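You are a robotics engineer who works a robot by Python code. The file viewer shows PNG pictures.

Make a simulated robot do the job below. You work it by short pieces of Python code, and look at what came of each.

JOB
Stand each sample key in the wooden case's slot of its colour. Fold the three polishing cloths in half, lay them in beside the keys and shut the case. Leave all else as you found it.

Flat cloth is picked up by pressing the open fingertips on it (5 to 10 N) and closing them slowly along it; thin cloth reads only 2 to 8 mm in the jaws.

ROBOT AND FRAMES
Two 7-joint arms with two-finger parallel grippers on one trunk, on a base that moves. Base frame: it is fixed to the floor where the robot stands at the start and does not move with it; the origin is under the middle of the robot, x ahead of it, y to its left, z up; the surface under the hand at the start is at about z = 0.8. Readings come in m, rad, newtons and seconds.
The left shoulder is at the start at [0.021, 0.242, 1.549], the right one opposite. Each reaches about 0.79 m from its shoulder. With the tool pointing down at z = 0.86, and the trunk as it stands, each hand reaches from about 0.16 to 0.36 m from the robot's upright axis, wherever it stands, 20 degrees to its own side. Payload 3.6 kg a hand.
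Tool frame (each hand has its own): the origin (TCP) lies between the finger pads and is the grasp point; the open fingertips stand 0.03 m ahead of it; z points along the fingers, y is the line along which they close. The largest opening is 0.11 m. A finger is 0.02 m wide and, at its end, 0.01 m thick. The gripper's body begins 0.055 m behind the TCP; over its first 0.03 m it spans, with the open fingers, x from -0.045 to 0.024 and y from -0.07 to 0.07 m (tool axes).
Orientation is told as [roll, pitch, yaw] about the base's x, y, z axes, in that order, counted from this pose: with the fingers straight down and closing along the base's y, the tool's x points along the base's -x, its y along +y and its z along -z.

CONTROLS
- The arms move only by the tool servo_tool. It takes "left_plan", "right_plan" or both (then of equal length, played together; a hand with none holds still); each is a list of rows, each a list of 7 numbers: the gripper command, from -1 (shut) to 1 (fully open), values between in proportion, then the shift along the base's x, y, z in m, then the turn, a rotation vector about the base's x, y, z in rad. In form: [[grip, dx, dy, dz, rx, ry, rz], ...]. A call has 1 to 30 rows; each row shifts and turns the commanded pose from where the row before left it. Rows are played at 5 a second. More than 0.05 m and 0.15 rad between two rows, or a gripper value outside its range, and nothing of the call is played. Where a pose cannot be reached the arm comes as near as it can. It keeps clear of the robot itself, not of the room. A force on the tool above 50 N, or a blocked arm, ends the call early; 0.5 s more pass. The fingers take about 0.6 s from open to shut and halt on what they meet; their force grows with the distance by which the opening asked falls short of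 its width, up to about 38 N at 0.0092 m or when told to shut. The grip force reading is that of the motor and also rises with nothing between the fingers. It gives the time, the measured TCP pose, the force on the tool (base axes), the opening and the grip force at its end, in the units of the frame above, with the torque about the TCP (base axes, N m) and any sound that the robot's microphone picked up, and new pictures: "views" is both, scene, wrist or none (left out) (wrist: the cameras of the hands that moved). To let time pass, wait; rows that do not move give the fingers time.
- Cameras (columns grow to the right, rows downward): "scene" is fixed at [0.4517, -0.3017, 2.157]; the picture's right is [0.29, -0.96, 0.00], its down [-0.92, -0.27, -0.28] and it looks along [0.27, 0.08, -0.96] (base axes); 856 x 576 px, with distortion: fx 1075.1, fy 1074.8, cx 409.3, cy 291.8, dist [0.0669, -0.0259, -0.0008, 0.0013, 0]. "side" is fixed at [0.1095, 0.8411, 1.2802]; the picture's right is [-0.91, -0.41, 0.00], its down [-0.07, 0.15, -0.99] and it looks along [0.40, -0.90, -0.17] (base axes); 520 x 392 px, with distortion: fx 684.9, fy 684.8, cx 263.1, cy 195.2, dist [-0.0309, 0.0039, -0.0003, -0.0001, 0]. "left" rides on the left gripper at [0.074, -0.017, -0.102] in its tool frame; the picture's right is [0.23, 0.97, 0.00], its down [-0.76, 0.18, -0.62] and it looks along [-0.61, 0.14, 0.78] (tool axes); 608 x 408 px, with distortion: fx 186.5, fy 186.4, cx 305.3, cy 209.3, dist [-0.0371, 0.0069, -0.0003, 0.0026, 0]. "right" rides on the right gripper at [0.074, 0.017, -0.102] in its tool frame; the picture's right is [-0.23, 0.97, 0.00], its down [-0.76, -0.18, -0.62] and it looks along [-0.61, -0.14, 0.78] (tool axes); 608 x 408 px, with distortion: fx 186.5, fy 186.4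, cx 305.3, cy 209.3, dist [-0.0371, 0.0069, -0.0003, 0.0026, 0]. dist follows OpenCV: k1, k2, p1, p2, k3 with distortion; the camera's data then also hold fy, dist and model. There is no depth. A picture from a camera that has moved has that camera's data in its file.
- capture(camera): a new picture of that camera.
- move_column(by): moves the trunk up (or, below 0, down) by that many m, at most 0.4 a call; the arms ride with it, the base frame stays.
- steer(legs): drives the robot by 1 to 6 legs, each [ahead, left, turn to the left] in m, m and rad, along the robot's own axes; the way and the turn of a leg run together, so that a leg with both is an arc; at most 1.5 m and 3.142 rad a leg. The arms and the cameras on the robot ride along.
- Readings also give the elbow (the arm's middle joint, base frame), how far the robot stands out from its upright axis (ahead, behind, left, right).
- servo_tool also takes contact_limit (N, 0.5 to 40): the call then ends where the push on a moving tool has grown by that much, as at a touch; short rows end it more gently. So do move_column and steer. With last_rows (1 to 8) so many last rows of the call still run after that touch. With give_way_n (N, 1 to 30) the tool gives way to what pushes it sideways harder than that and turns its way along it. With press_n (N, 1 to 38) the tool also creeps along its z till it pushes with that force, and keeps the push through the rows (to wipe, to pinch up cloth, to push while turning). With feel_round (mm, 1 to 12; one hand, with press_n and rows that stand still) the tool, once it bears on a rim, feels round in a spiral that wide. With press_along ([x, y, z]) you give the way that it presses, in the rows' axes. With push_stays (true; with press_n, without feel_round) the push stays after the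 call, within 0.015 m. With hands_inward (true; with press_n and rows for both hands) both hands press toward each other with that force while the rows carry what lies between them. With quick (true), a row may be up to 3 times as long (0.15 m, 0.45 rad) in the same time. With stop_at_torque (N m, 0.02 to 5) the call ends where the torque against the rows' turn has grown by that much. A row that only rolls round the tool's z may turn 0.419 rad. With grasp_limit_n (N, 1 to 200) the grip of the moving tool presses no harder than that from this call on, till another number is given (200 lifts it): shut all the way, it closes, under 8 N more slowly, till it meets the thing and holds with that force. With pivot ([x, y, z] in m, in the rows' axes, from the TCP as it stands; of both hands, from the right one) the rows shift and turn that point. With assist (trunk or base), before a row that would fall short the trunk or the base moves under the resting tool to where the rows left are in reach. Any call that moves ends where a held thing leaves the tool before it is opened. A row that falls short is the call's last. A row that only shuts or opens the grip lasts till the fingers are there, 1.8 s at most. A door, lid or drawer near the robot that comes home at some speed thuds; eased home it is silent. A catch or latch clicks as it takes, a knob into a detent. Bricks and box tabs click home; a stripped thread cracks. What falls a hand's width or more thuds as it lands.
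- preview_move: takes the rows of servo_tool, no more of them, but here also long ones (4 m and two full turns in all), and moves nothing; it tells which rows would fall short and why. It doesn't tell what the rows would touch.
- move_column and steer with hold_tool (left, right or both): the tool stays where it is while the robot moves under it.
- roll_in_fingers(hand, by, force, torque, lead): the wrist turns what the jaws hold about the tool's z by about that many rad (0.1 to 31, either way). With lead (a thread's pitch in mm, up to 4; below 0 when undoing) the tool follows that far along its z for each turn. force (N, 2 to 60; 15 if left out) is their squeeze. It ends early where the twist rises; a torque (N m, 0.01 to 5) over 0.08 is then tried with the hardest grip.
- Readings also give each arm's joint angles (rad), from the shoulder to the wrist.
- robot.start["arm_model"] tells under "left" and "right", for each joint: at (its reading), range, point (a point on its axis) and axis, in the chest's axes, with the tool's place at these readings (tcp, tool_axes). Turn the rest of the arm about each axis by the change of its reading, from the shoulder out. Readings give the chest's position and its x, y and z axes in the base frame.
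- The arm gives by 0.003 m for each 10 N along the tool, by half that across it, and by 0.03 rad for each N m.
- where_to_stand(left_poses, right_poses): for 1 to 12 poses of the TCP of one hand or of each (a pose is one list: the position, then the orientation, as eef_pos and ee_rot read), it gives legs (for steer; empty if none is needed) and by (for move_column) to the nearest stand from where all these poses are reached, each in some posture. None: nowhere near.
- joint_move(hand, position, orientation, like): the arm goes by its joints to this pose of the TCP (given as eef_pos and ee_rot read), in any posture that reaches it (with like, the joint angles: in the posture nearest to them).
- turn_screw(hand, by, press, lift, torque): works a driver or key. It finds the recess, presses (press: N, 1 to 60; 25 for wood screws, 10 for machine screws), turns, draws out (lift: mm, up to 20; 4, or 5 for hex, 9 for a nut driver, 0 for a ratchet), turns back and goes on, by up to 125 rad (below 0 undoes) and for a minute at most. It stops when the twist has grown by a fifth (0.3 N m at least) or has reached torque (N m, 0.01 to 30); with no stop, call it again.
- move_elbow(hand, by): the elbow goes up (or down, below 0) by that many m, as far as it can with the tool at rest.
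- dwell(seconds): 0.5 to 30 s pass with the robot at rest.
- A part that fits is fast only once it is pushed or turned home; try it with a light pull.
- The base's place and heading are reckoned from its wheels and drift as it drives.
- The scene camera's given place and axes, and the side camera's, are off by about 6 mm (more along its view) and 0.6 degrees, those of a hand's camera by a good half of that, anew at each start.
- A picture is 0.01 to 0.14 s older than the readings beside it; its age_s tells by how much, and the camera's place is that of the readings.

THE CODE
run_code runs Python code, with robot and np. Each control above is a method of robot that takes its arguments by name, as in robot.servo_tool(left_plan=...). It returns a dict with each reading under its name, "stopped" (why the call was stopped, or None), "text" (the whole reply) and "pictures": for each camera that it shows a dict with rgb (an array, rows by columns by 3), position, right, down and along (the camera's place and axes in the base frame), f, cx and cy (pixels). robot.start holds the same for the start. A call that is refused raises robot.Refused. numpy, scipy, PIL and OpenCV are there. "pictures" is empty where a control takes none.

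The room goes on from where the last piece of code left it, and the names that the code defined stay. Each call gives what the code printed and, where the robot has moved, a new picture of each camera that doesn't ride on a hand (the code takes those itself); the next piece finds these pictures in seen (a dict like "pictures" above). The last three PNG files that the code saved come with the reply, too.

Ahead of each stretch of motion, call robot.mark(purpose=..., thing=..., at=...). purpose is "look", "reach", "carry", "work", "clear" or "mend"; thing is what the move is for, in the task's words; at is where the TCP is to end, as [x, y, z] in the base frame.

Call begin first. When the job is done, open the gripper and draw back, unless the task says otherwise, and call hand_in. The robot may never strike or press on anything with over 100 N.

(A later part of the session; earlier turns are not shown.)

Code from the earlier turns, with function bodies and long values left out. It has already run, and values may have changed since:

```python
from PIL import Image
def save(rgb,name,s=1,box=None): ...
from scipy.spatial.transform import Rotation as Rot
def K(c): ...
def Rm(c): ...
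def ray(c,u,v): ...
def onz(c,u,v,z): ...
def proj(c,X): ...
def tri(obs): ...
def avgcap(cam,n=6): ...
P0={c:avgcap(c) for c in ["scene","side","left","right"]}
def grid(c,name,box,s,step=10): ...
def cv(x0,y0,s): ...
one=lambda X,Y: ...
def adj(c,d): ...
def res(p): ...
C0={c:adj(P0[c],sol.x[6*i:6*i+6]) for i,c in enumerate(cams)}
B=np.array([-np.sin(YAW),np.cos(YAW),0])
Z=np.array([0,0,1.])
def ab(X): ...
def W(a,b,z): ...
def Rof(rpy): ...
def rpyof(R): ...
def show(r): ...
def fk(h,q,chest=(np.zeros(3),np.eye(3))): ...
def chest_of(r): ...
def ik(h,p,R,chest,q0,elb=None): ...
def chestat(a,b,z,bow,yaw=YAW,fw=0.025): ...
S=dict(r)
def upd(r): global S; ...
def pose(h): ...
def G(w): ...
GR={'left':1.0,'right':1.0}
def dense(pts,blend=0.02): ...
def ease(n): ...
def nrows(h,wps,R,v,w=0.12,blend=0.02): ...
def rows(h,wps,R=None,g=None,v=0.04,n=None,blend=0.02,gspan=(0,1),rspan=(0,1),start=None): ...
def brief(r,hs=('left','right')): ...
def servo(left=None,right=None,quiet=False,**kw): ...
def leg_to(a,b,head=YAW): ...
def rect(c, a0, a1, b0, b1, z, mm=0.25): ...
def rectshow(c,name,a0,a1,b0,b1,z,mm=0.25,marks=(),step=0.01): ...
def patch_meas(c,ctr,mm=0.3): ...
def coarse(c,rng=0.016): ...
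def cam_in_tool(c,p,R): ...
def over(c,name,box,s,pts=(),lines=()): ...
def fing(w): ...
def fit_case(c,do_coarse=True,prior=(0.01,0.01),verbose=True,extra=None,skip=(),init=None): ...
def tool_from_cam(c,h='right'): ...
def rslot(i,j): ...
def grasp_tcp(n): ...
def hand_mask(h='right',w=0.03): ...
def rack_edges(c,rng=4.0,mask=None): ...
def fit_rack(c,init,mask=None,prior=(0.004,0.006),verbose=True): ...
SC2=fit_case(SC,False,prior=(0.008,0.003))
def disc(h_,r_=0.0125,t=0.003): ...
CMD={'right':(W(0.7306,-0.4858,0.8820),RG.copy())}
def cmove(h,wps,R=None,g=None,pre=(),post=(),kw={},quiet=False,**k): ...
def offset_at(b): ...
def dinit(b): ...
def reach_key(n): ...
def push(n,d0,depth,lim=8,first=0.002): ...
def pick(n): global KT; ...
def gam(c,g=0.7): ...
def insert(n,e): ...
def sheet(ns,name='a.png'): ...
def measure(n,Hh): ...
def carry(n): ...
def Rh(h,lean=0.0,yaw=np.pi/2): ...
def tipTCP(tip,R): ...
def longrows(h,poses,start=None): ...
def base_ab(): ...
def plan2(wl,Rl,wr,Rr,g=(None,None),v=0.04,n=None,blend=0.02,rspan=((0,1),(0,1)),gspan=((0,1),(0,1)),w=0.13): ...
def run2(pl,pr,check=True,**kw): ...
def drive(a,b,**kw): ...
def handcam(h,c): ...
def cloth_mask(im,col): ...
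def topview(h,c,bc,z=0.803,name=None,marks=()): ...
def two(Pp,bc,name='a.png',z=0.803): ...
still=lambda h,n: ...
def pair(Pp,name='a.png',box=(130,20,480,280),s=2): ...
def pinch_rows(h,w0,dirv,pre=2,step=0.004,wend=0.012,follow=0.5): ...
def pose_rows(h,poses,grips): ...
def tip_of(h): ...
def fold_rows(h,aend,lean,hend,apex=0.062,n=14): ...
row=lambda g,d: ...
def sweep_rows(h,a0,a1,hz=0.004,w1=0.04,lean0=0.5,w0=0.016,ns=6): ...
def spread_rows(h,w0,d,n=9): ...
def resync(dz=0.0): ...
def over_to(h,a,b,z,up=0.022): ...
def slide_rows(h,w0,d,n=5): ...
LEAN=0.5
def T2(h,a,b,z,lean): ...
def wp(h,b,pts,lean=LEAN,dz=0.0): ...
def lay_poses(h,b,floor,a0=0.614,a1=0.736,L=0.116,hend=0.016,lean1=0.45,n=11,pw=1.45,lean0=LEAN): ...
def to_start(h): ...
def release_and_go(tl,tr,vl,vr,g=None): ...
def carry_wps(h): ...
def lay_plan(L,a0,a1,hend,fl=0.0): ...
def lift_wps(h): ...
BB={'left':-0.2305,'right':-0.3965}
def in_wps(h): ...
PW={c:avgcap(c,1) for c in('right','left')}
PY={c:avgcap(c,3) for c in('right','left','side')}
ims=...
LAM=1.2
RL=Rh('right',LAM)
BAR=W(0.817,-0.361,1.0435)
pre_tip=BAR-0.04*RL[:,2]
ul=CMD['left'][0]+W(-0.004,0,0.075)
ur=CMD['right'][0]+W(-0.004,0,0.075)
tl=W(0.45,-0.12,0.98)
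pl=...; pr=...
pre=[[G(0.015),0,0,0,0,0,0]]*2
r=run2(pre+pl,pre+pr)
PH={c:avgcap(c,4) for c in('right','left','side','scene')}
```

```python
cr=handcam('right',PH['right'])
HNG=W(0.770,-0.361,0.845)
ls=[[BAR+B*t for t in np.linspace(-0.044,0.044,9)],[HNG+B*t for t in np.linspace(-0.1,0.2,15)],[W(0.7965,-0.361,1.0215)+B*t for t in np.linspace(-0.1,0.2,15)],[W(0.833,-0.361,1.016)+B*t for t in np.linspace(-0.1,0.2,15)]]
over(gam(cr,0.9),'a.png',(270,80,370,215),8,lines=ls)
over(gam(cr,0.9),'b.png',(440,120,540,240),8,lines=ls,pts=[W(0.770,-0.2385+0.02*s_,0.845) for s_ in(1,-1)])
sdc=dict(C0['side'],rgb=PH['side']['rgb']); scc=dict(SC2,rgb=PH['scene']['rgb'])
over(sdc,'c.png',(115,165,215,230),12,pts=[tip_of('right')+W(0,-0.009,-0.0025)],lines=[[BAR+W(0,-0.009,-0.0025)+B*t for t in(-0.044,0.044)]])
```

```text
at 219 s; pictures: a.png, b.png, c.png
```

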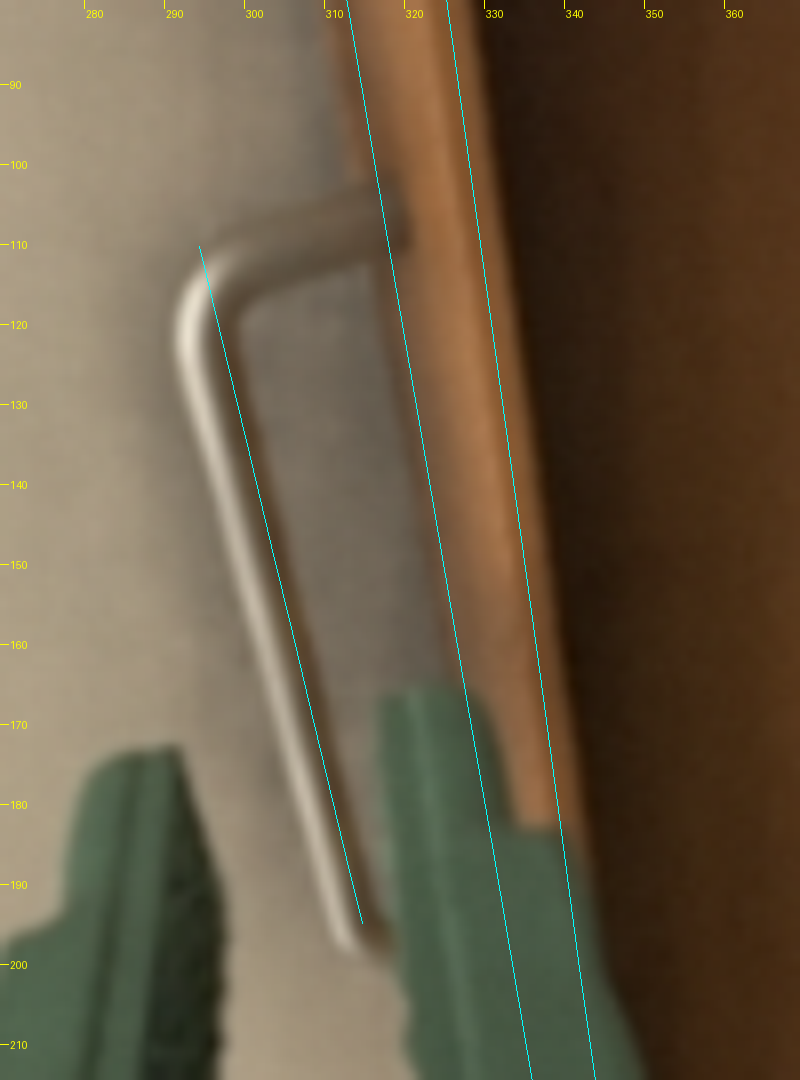

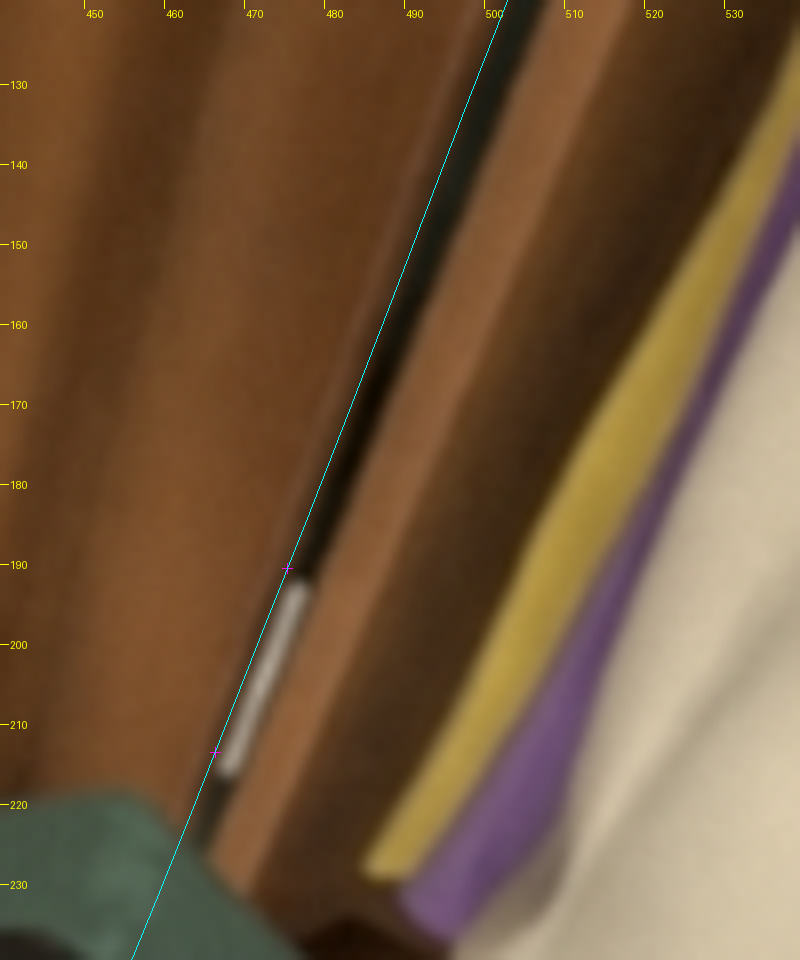

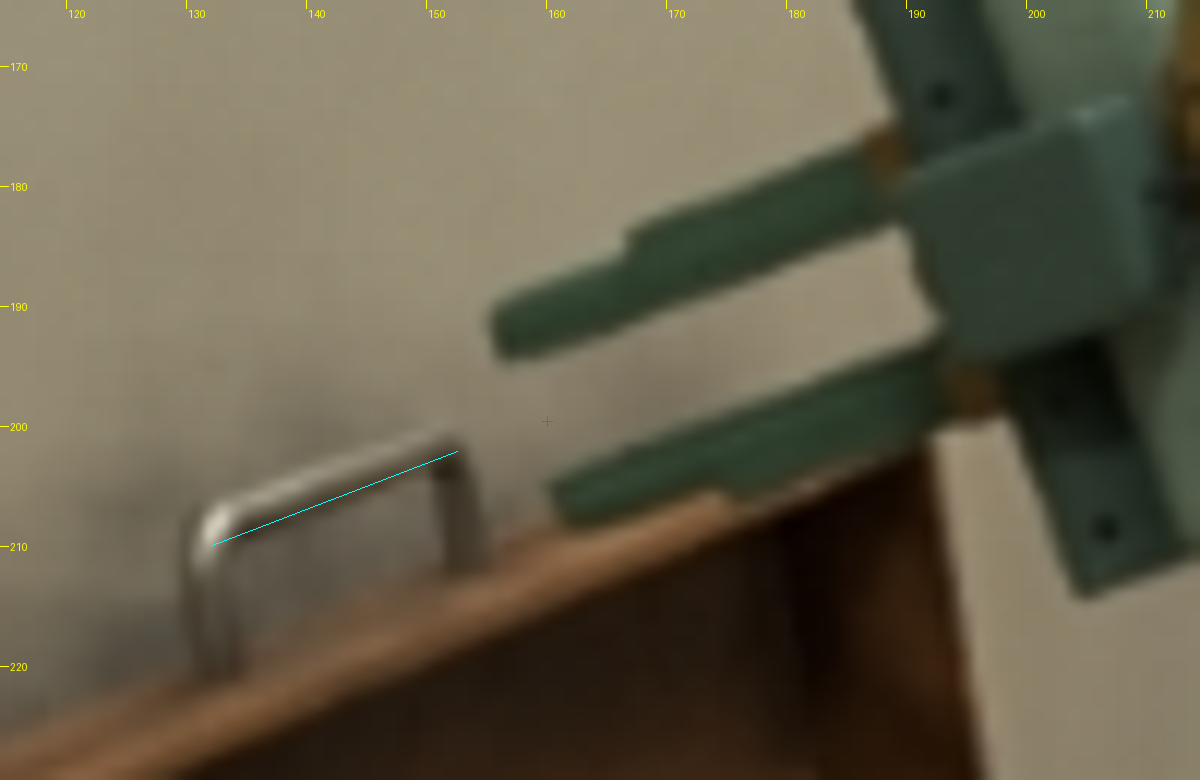

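```python
CMD['right']=(pose('right')[0],RL)
BAR=W(0.8174,-0.360,1.0446)
tgt=tipTCP(BAR+0.009*RL[:,2],RL)
mid=tipTCP(BAR-0.02*RL[:,2],RL)
r=cmove('right',[mid,tgt],n=5,blend=0.01,kw=dict(contact_limit=6))
assert r['stopped'] is None
r=servo(right=[row(-1,Z*0)],grasp_limit_n=14)
print(r['right_wrist_torque'])
H=avgcap('right',3); sd=avgcap('side',3)
grid(gam(H,0.9),'a.png',(250,90,380,260),6); grid(sd,'b.png',(110,165,215,235),10)
```

```text
t=221.3 stopped=None
 right: ab=[0.7979, -0.3604, 1.0524] rot=[-1.202, 0.0, 1.705] F=[0.7, 0.0, 0.4] w=0.0178 gf=0.0
  right joints allow a turn about the tool's z of: [4.014, -3.84]
t=222.3 stopped=None
 right: ab=[0.7981, -0.3599, 1.0525] rot=[-1.203, -0.002, 1.703] F=[1.3, 0.0, 1.9] w=0.0077 gf=29.5
  left_mean force: [0.21, -0.27, -0.22]
  right_mean force: [0.82, -0.16, 0.76]
  right joints allow a turn about the tool's z of: [4.014, -3.84]
[0.13, 0.05, 0.04]
at 222 s; pictures: scene, side, a.png, b.png
```

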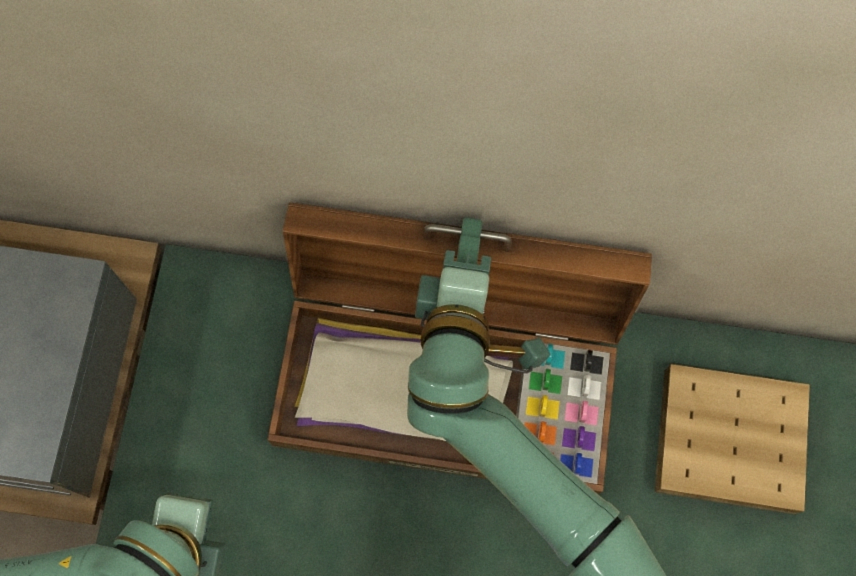

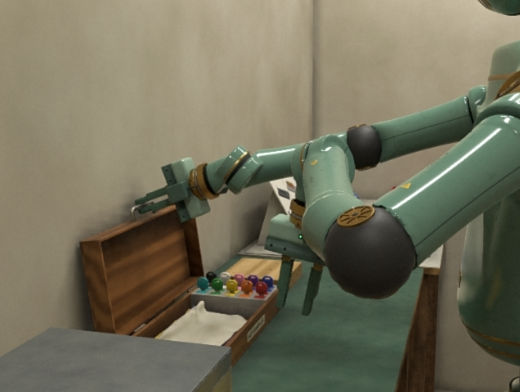

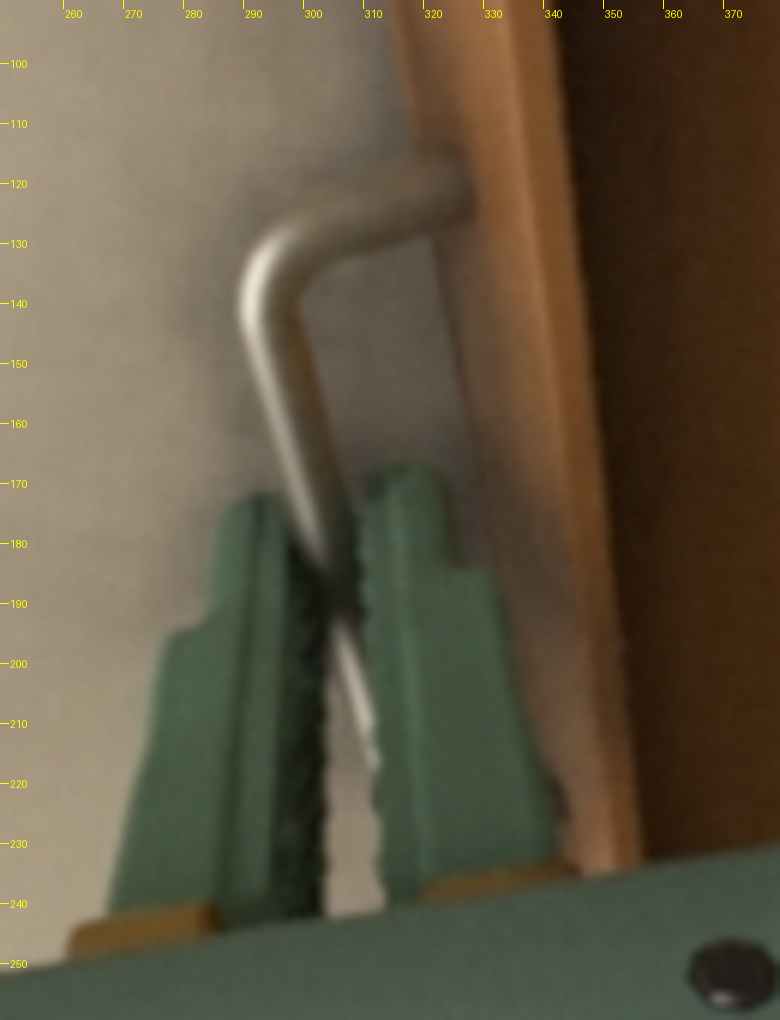

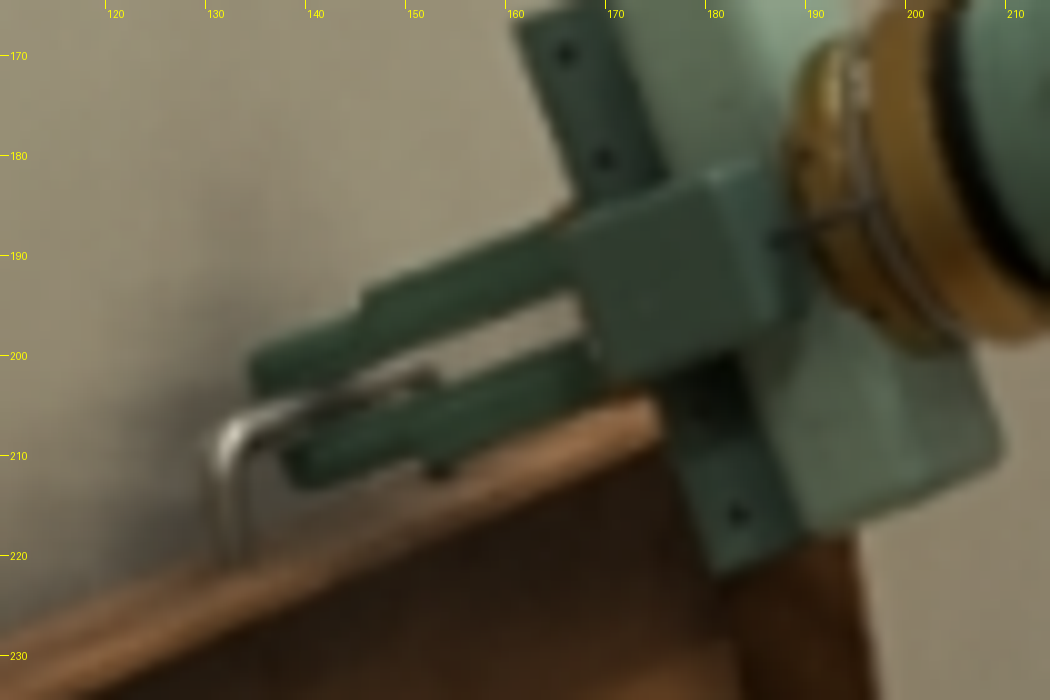

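```python
HA,HZ_=0.7685,0.844
bar0=ab(CMD['right'][0]+0.021*RL[:,2]); RAD=np.hypot(bar0[0]-HA,bar0[2]-HZ_); TH0=np.arctan2(bar0[2]-HZ_,bar0[0]-HA); print(bar0,RAD,np.degrees(TH0))
def arc_pose(deg,dr=0.0):
    t=TH0+np.radians(deg); return (W(HA+(RAD+dr)*np.cos(t),bar0[1],HZ_+(RAD+dr)*np.sin(t))-0.021*RL[:,2],RL)
def run1(h,pl,**kw):
    r=servo(**{h:pl},**kw); p,R=CMD[h]
    for rw in pl: p=p+np.array(rw[1:4]); R=Rot.from_rotvec(rw[4:]).as_matrix()@R
    CMD[h]=(pose(h)[0] if r['stopped'] else p,R); return r
allp=[arc_pose(d) for d in np.linspace(0,99,21)[1:]]
print(robot.preview_move(right_plan=pose_rows('right',allp,[-1]*20))['text'])
ps=[arc_pose(50*u) for u in ease(11)[1:]]
robot.mark(purpose="work",thing="lid of the wooden case",at=list(map(float,arc_pose(98.6)[0])))
r=run1('right',pose_rows('right',ps,[-1]*len(ps)))
def radial(deg):
    t=TH0+np.radians(deg); F=ab(S['right_contact_force']); print('F radial',round(F[0]*np.cos(t)+F[2]*np.sin(t),1),'tangential',round(-F[0]*np.sin(t)+F[2]*np.cos(t),1),'side',round(F[1],1),'T',S['right_wrist_torque'])
radial(50)
H=avgcap('right',2); grid(gam(H,0.9),'a.png',(250,90,380,260),5)
```

```text
[ 0.8174 -0.36    1.0446] 0.20647413881646293 76.30027198310454
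every row is in reach
t=224.9 stopped=None
 right: ab=[0.626, -0.3614, 1.0183] rot=[-1.206, 0.002, 1.703] F=[0.2, -3.2, 1.6] w=0.0077 gf=29.2
  right joints allow a turn about the tool's z of: [2.967, -4.363]
F radial 1.4 tangential -0.8 side -3.2 T [0.03, 0.03, 0.01]
at 225 s; pictures: scene, side, a.png
```

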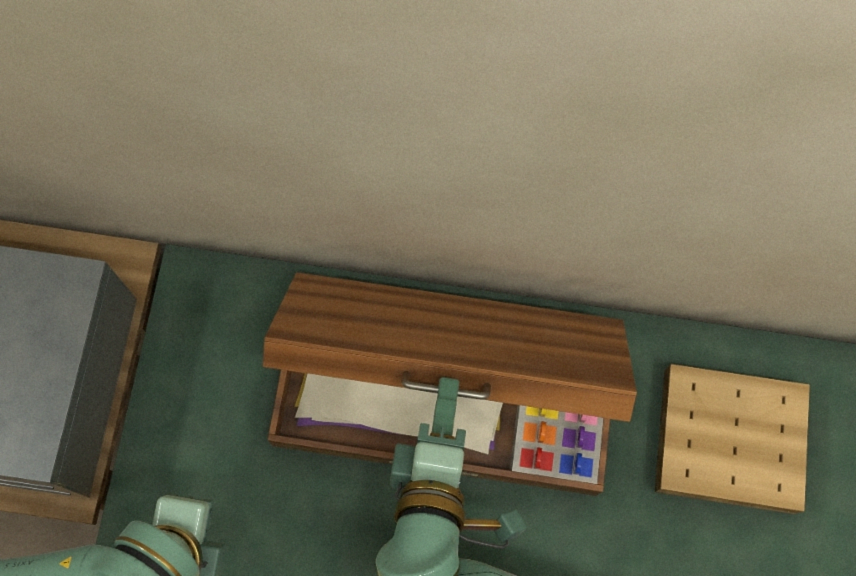

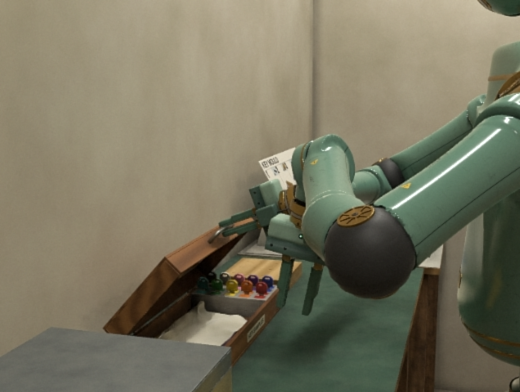

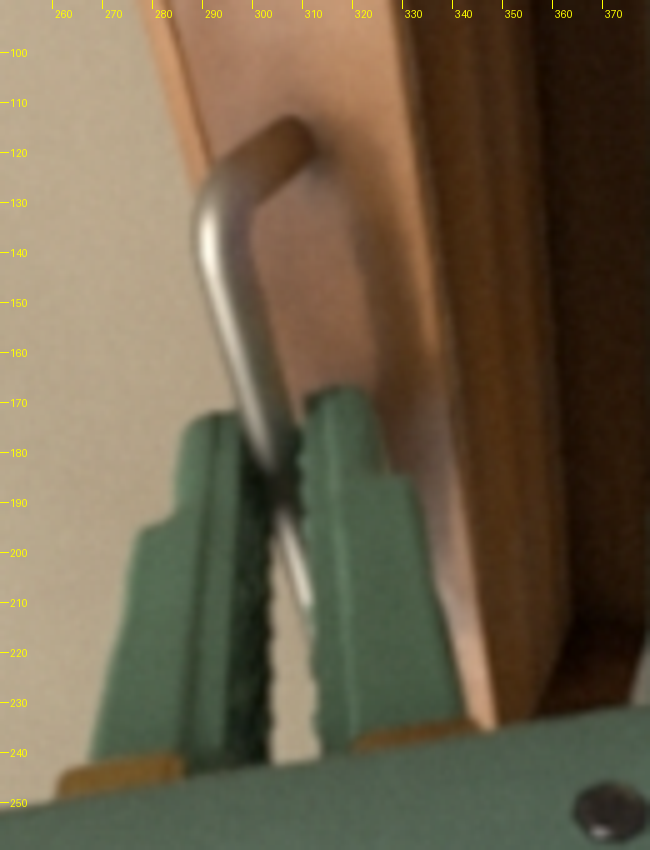

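```python
def arc2(deg):
    p,R=arc_pose(deg,dr=0.0005*min(1,(deg-50)/30)); return (p-B*0.0025*min(1,(deg-50)/35),R)
ps=[arc2(50+43*u) for u in ease(10)[1:]]
r=run1('right',pose_rows('right',ps,[-1]*len(ps))); radial(93); print(ab(r['right_elbow']))
assert r['stopped'] is None
ps=[arc2(d) for d in(94.2,95.2,96.1,96.9,97.6,98.3,99.0,99.7,100.4,101.1)]
r=run1('right',pose_rows('right',ps,[-1]*len(ps)),contact_limit=5); radial(98.6)
b_=ab(pose('right')[0]+0.021*RL[:,2]); print('angle',np.degrees(np.arctan2(b_[2]-HZ_,b_[0]-HA)-TH0))
PZ={c:avgcap(c,4) for c in('right','left','side','scene')}
grid(gam(PZ['right'],0.8),'a.png',(180,20,480,280),4); grid(gam(PZ['left'],0.8),'b.png',(320,140,520,280),6); grid(gam(PZ['side'],0.8),'c.png',(110,245,330,375),6)
```

```text
t=227.3 stopped=None
 right: ab=[0.5458, -0.3621, 0.8895] rot=[-1.206, 0.007, 1.709] F=[1.3, 1.2, -0.5] w=0.0077 gf=29.8
  right joints allow a turn about the tool's z of: [3.316, -4.538]
F radial -1.5 tangential 0.2 side 1.0 T [-0.09, 0.02, 0.11]
[ 0.32591087 -0.64229942  1.0159    ]
t=229.5 stopped=stopped in row 8 (right hand): the force on the tool changed by as much as was asked; the commanded pose now lies on the row's line, as far along as the tool got
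 right: ab=[0.5433, -0.3621, 0.872] rot=[-1.197, 0.005, 1.709] F=[-0.5, -1.0, 2.1] w=0.0077 gf=29.6
  right joints allow a turn about the tool's z of: [3.316, -4.538]
  stopped in row 8 (right hand): the force on the tool changed by as much as was asked; the commanded pose now lies on the row's line, as far along as the tool got
F radial 0.8 tangential -2.0 side -0.9 T [-0.17, -0.02, 0.12]
angle 98.03692485836724
at 229 s; pictures: scene, side, a.png, b.png, c.png
```

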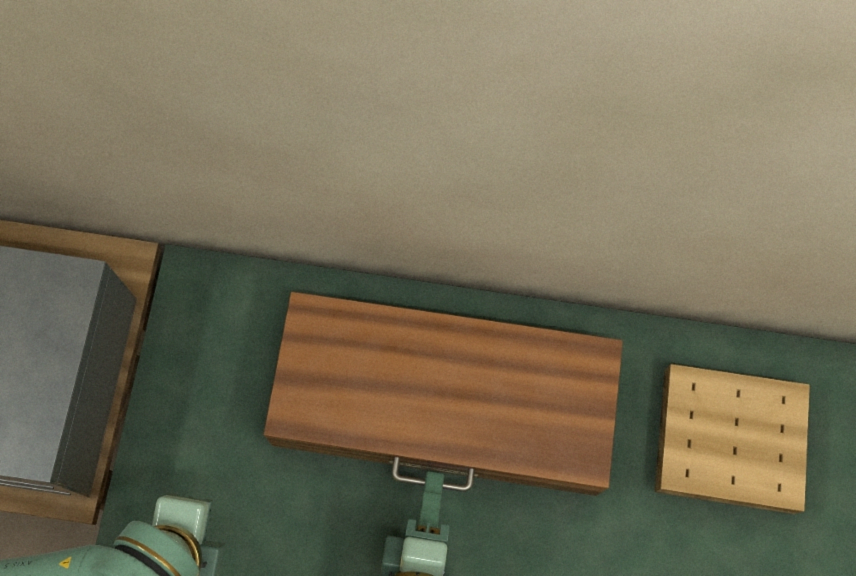

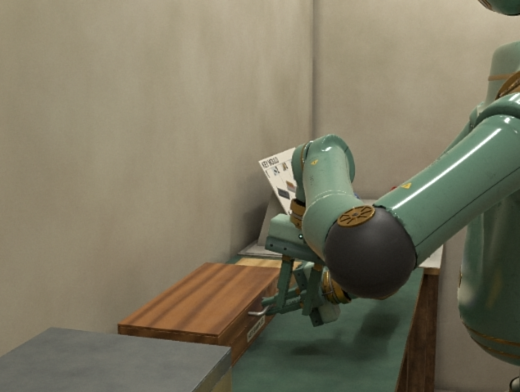

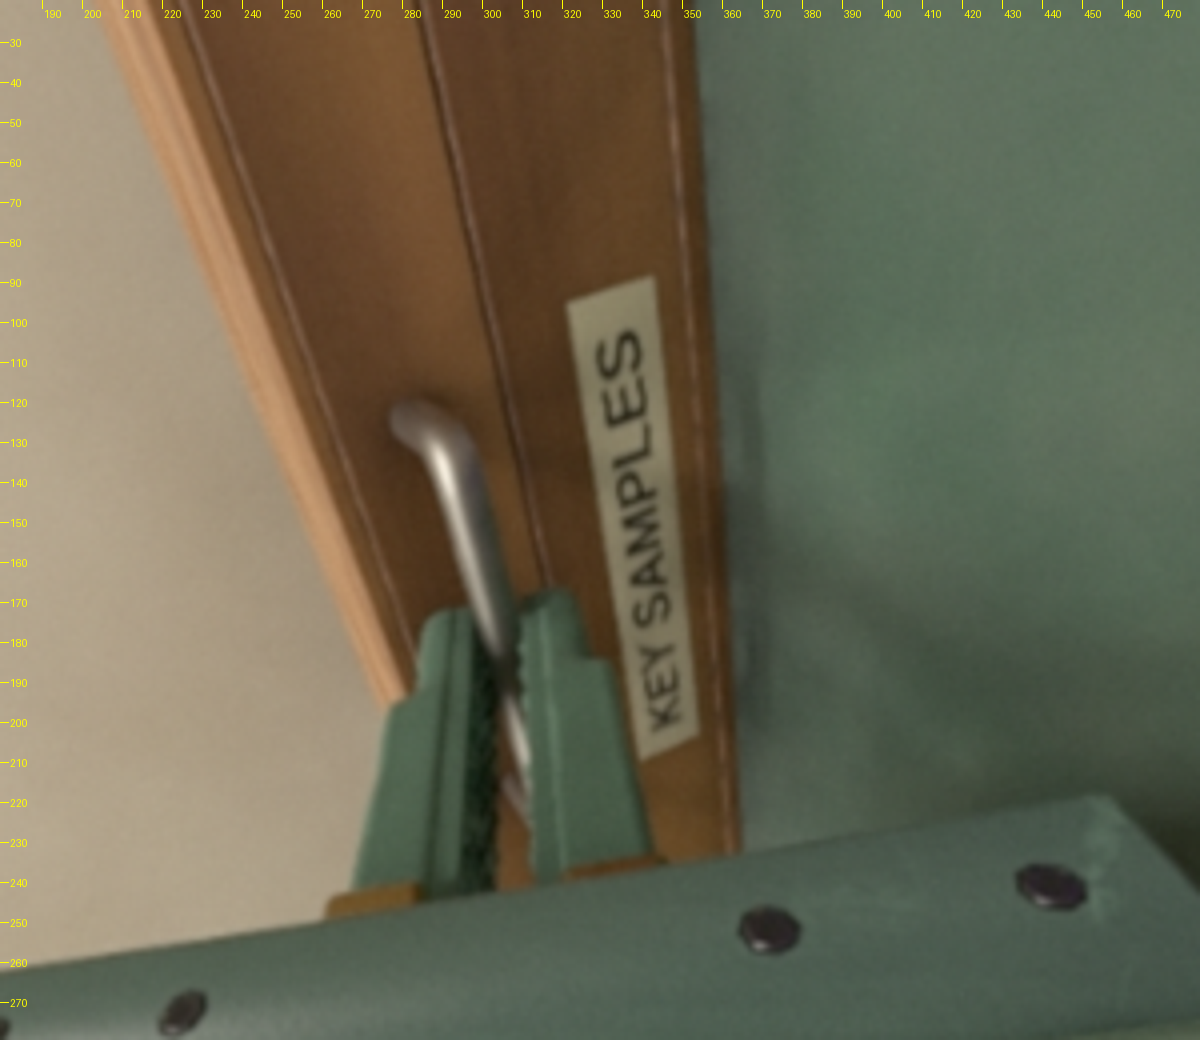

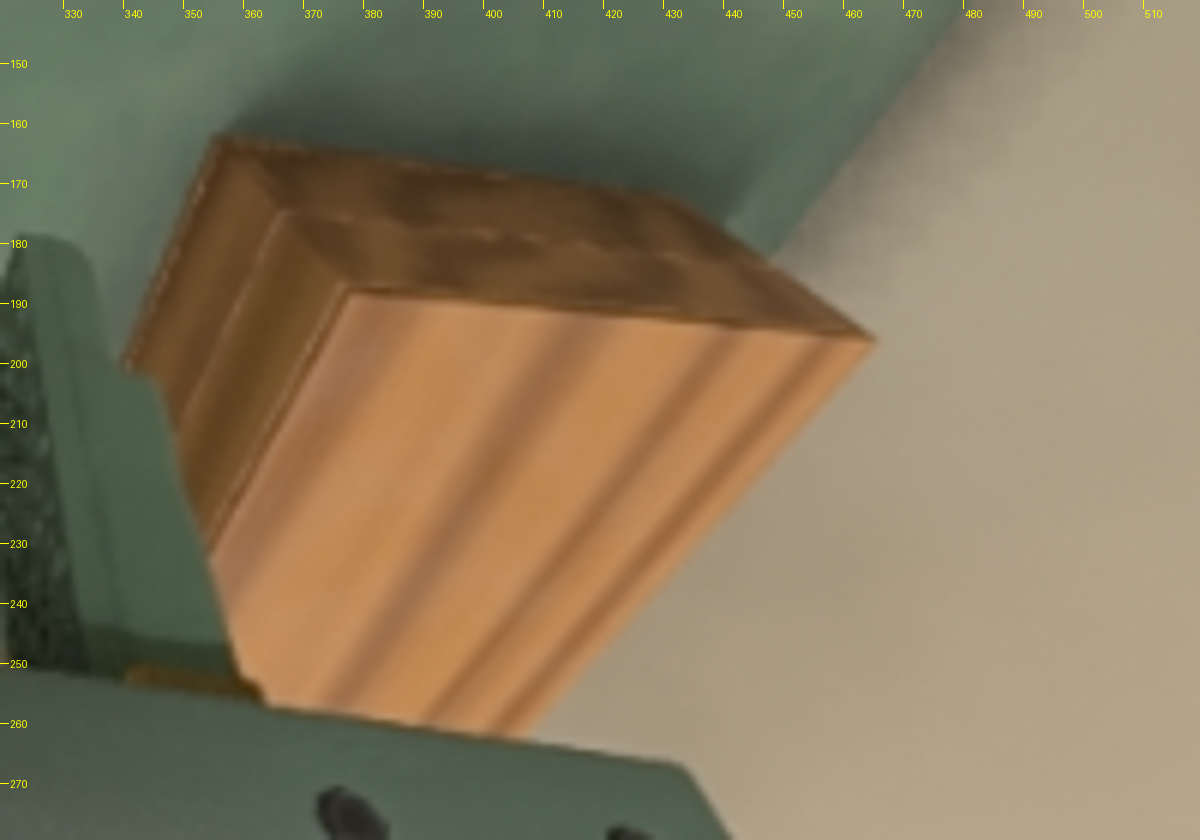

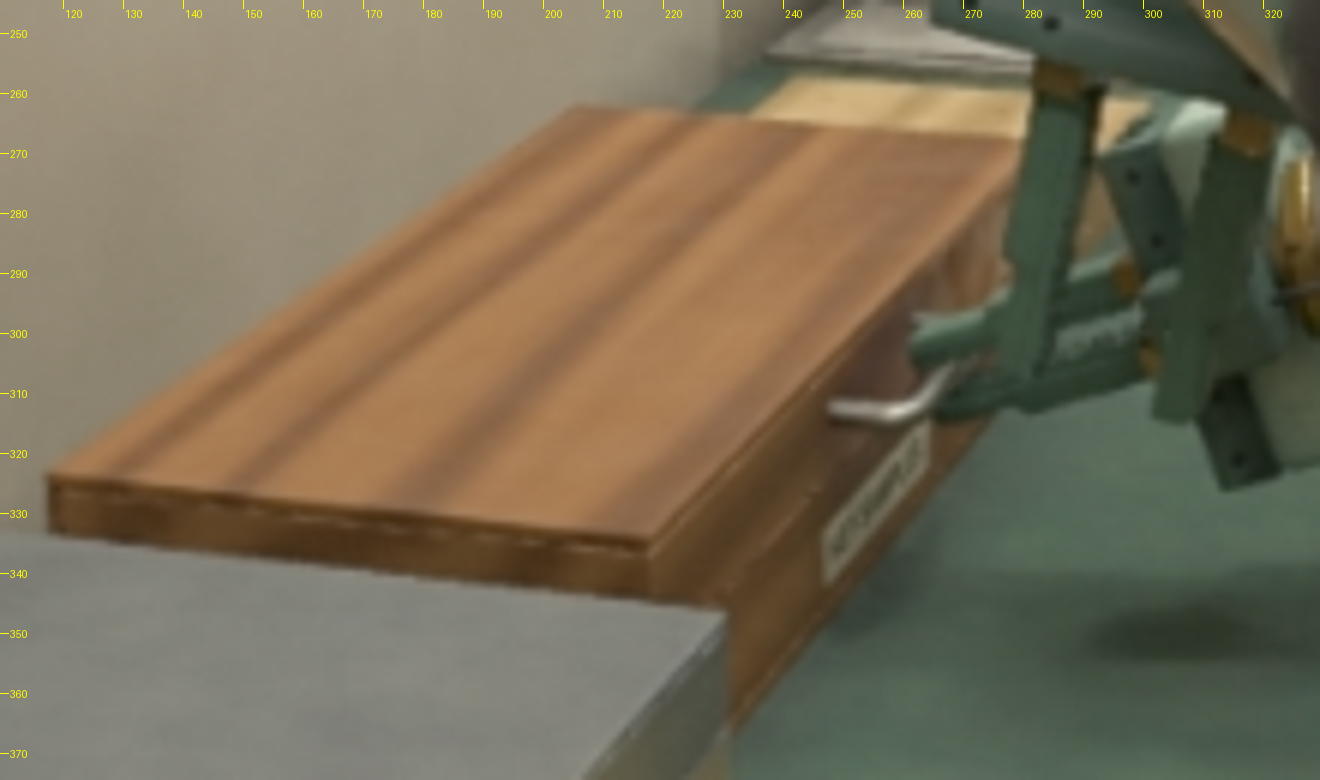

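```python
p=CMD['right'][0]; GR['right']=G(0.022)
end=W(0.47,-0.44,0.99)
pl,pr=plan2([CMD['left'][0]],None,[p-0.04*RL[:,2],end],Rh('right',0.7),g=(1.0,1.0),v=0.03,blend=0.018,rspan=((0,1),(0.25,1)),gspan=((0.4,1),(0.4,1)))
robot.mark(purpose="clear",thing="lid of the wooden case",at=list(map(float,end)))
r=run2(still('left',1)+pl,[[G(0.022),0,0,0,0,0,0]]+pr,grasp_limit_n=200)
PZ={c:avgcap(c,3) for c in('right','left','side','scene')}
save(PZ['right']['rgb'],'r.png',1.6)
bl=np.abs(PZ['scene']['rgb']-P0['scene']['rgb']).mean(2); save(np.clip(np.dstack([bl]*3)*4,0,255),'d.png')
grid(gam(PZ['side'],0.8),'c.png',(100,140,460,392),3.5)
```

```text
t=231.8 stopped=None
 left: ab=[0.4491, -0.1192, 0.9797] rot=[0.196, -0.004, -1.436] F=[-0.1, -0.1, -0.2] w=0.1099 gf=0.0
 right: ab=[0.4694, -0.4402, 0.9895] rot=[-0.703, 0.001, 1.707] F=[0.1, -0.1, 0.2] w=0.1099 gf=0.0
  left joints allow a turn about the tool's z of: [3.665, -2.618]
  right joints allow a turn about the tool's z of: [2.618, -4.363]
 elbows [0.305 0.145 1.111] [ 0.299 -0.704  1.026]
at 232 s; pictures: scene, side, r.png, d.png, c.png
```

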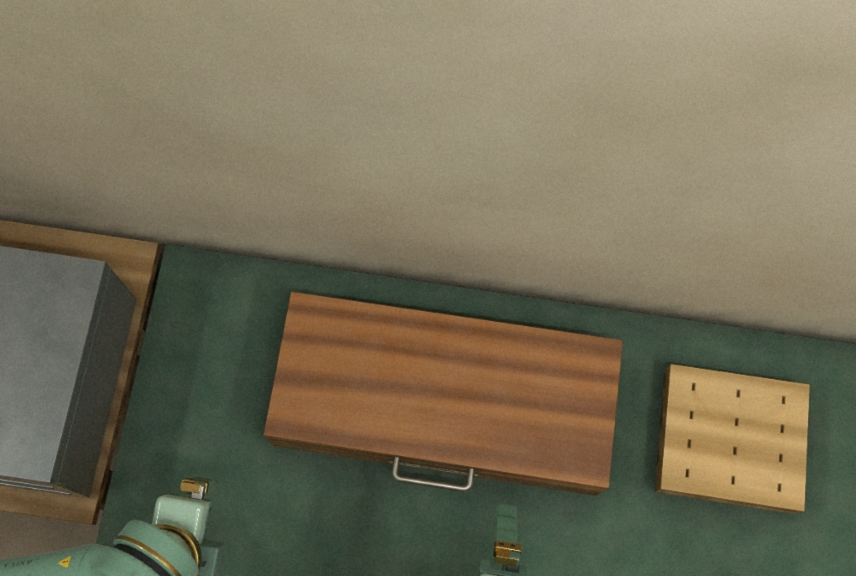

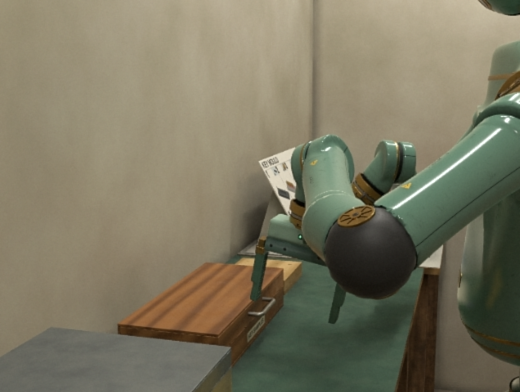

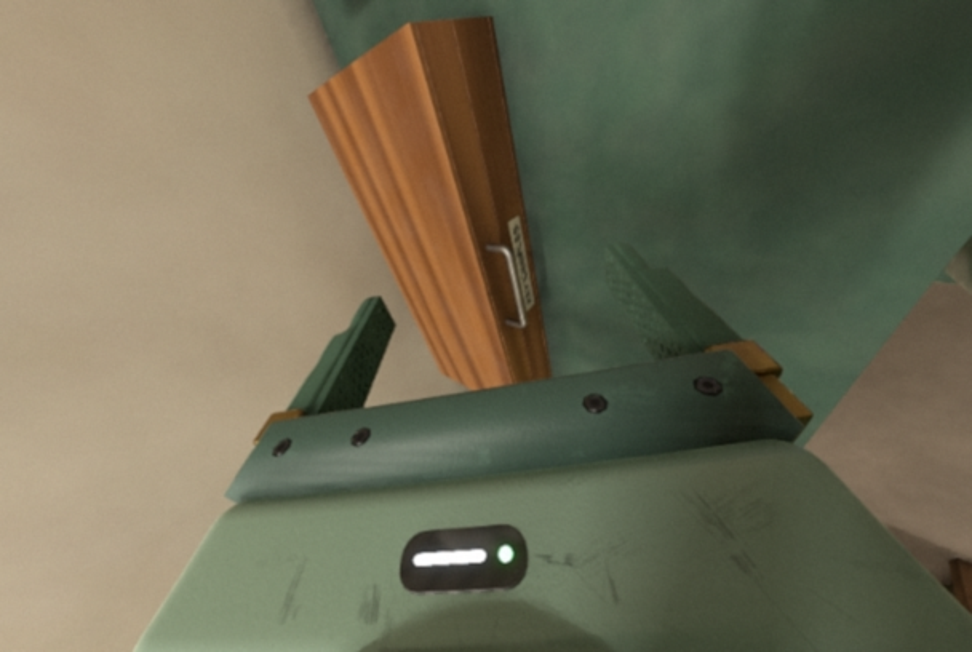

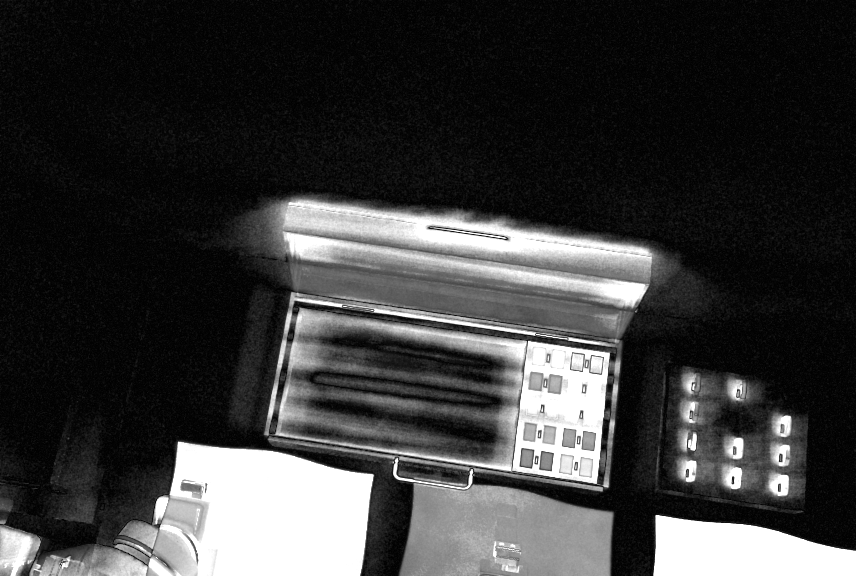

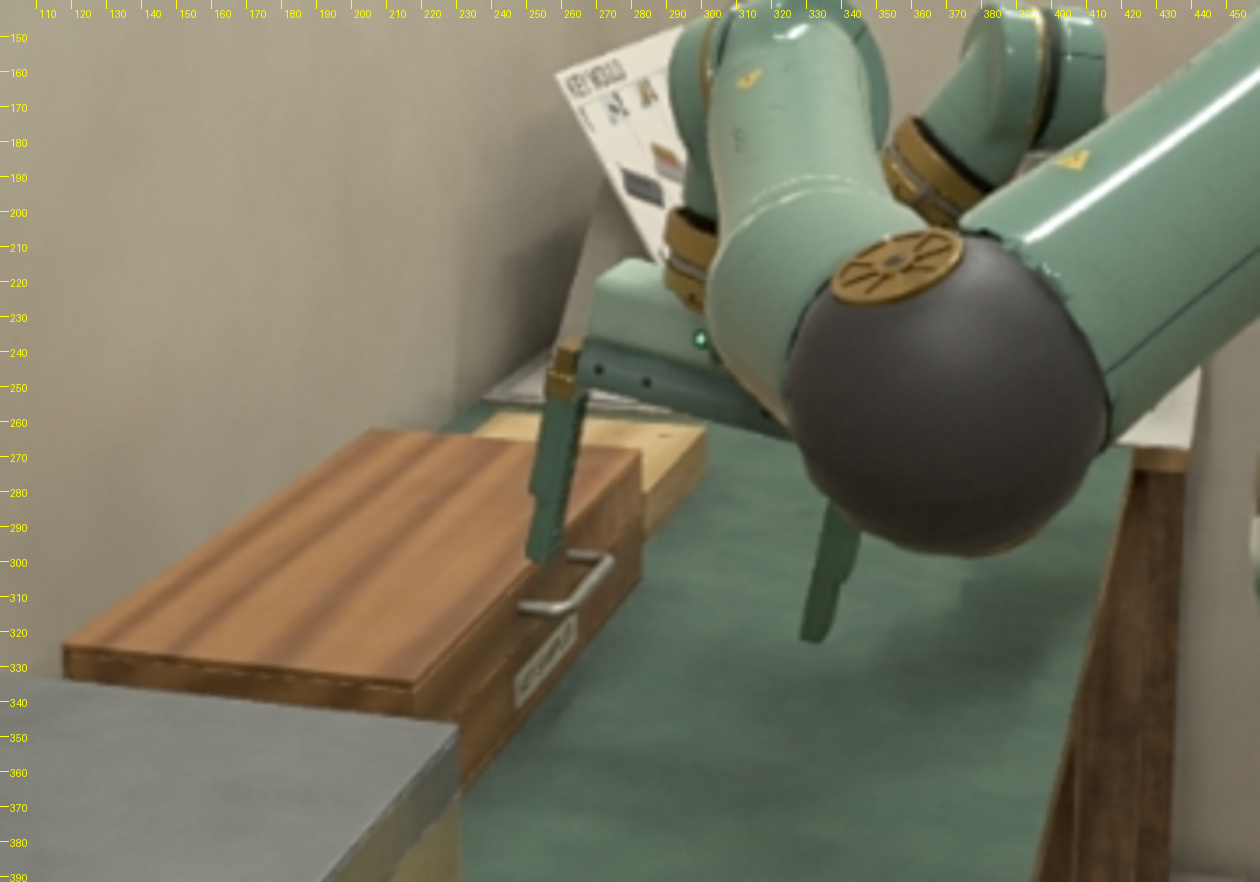

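Request:
hand_in()

```text
Handed in.
```

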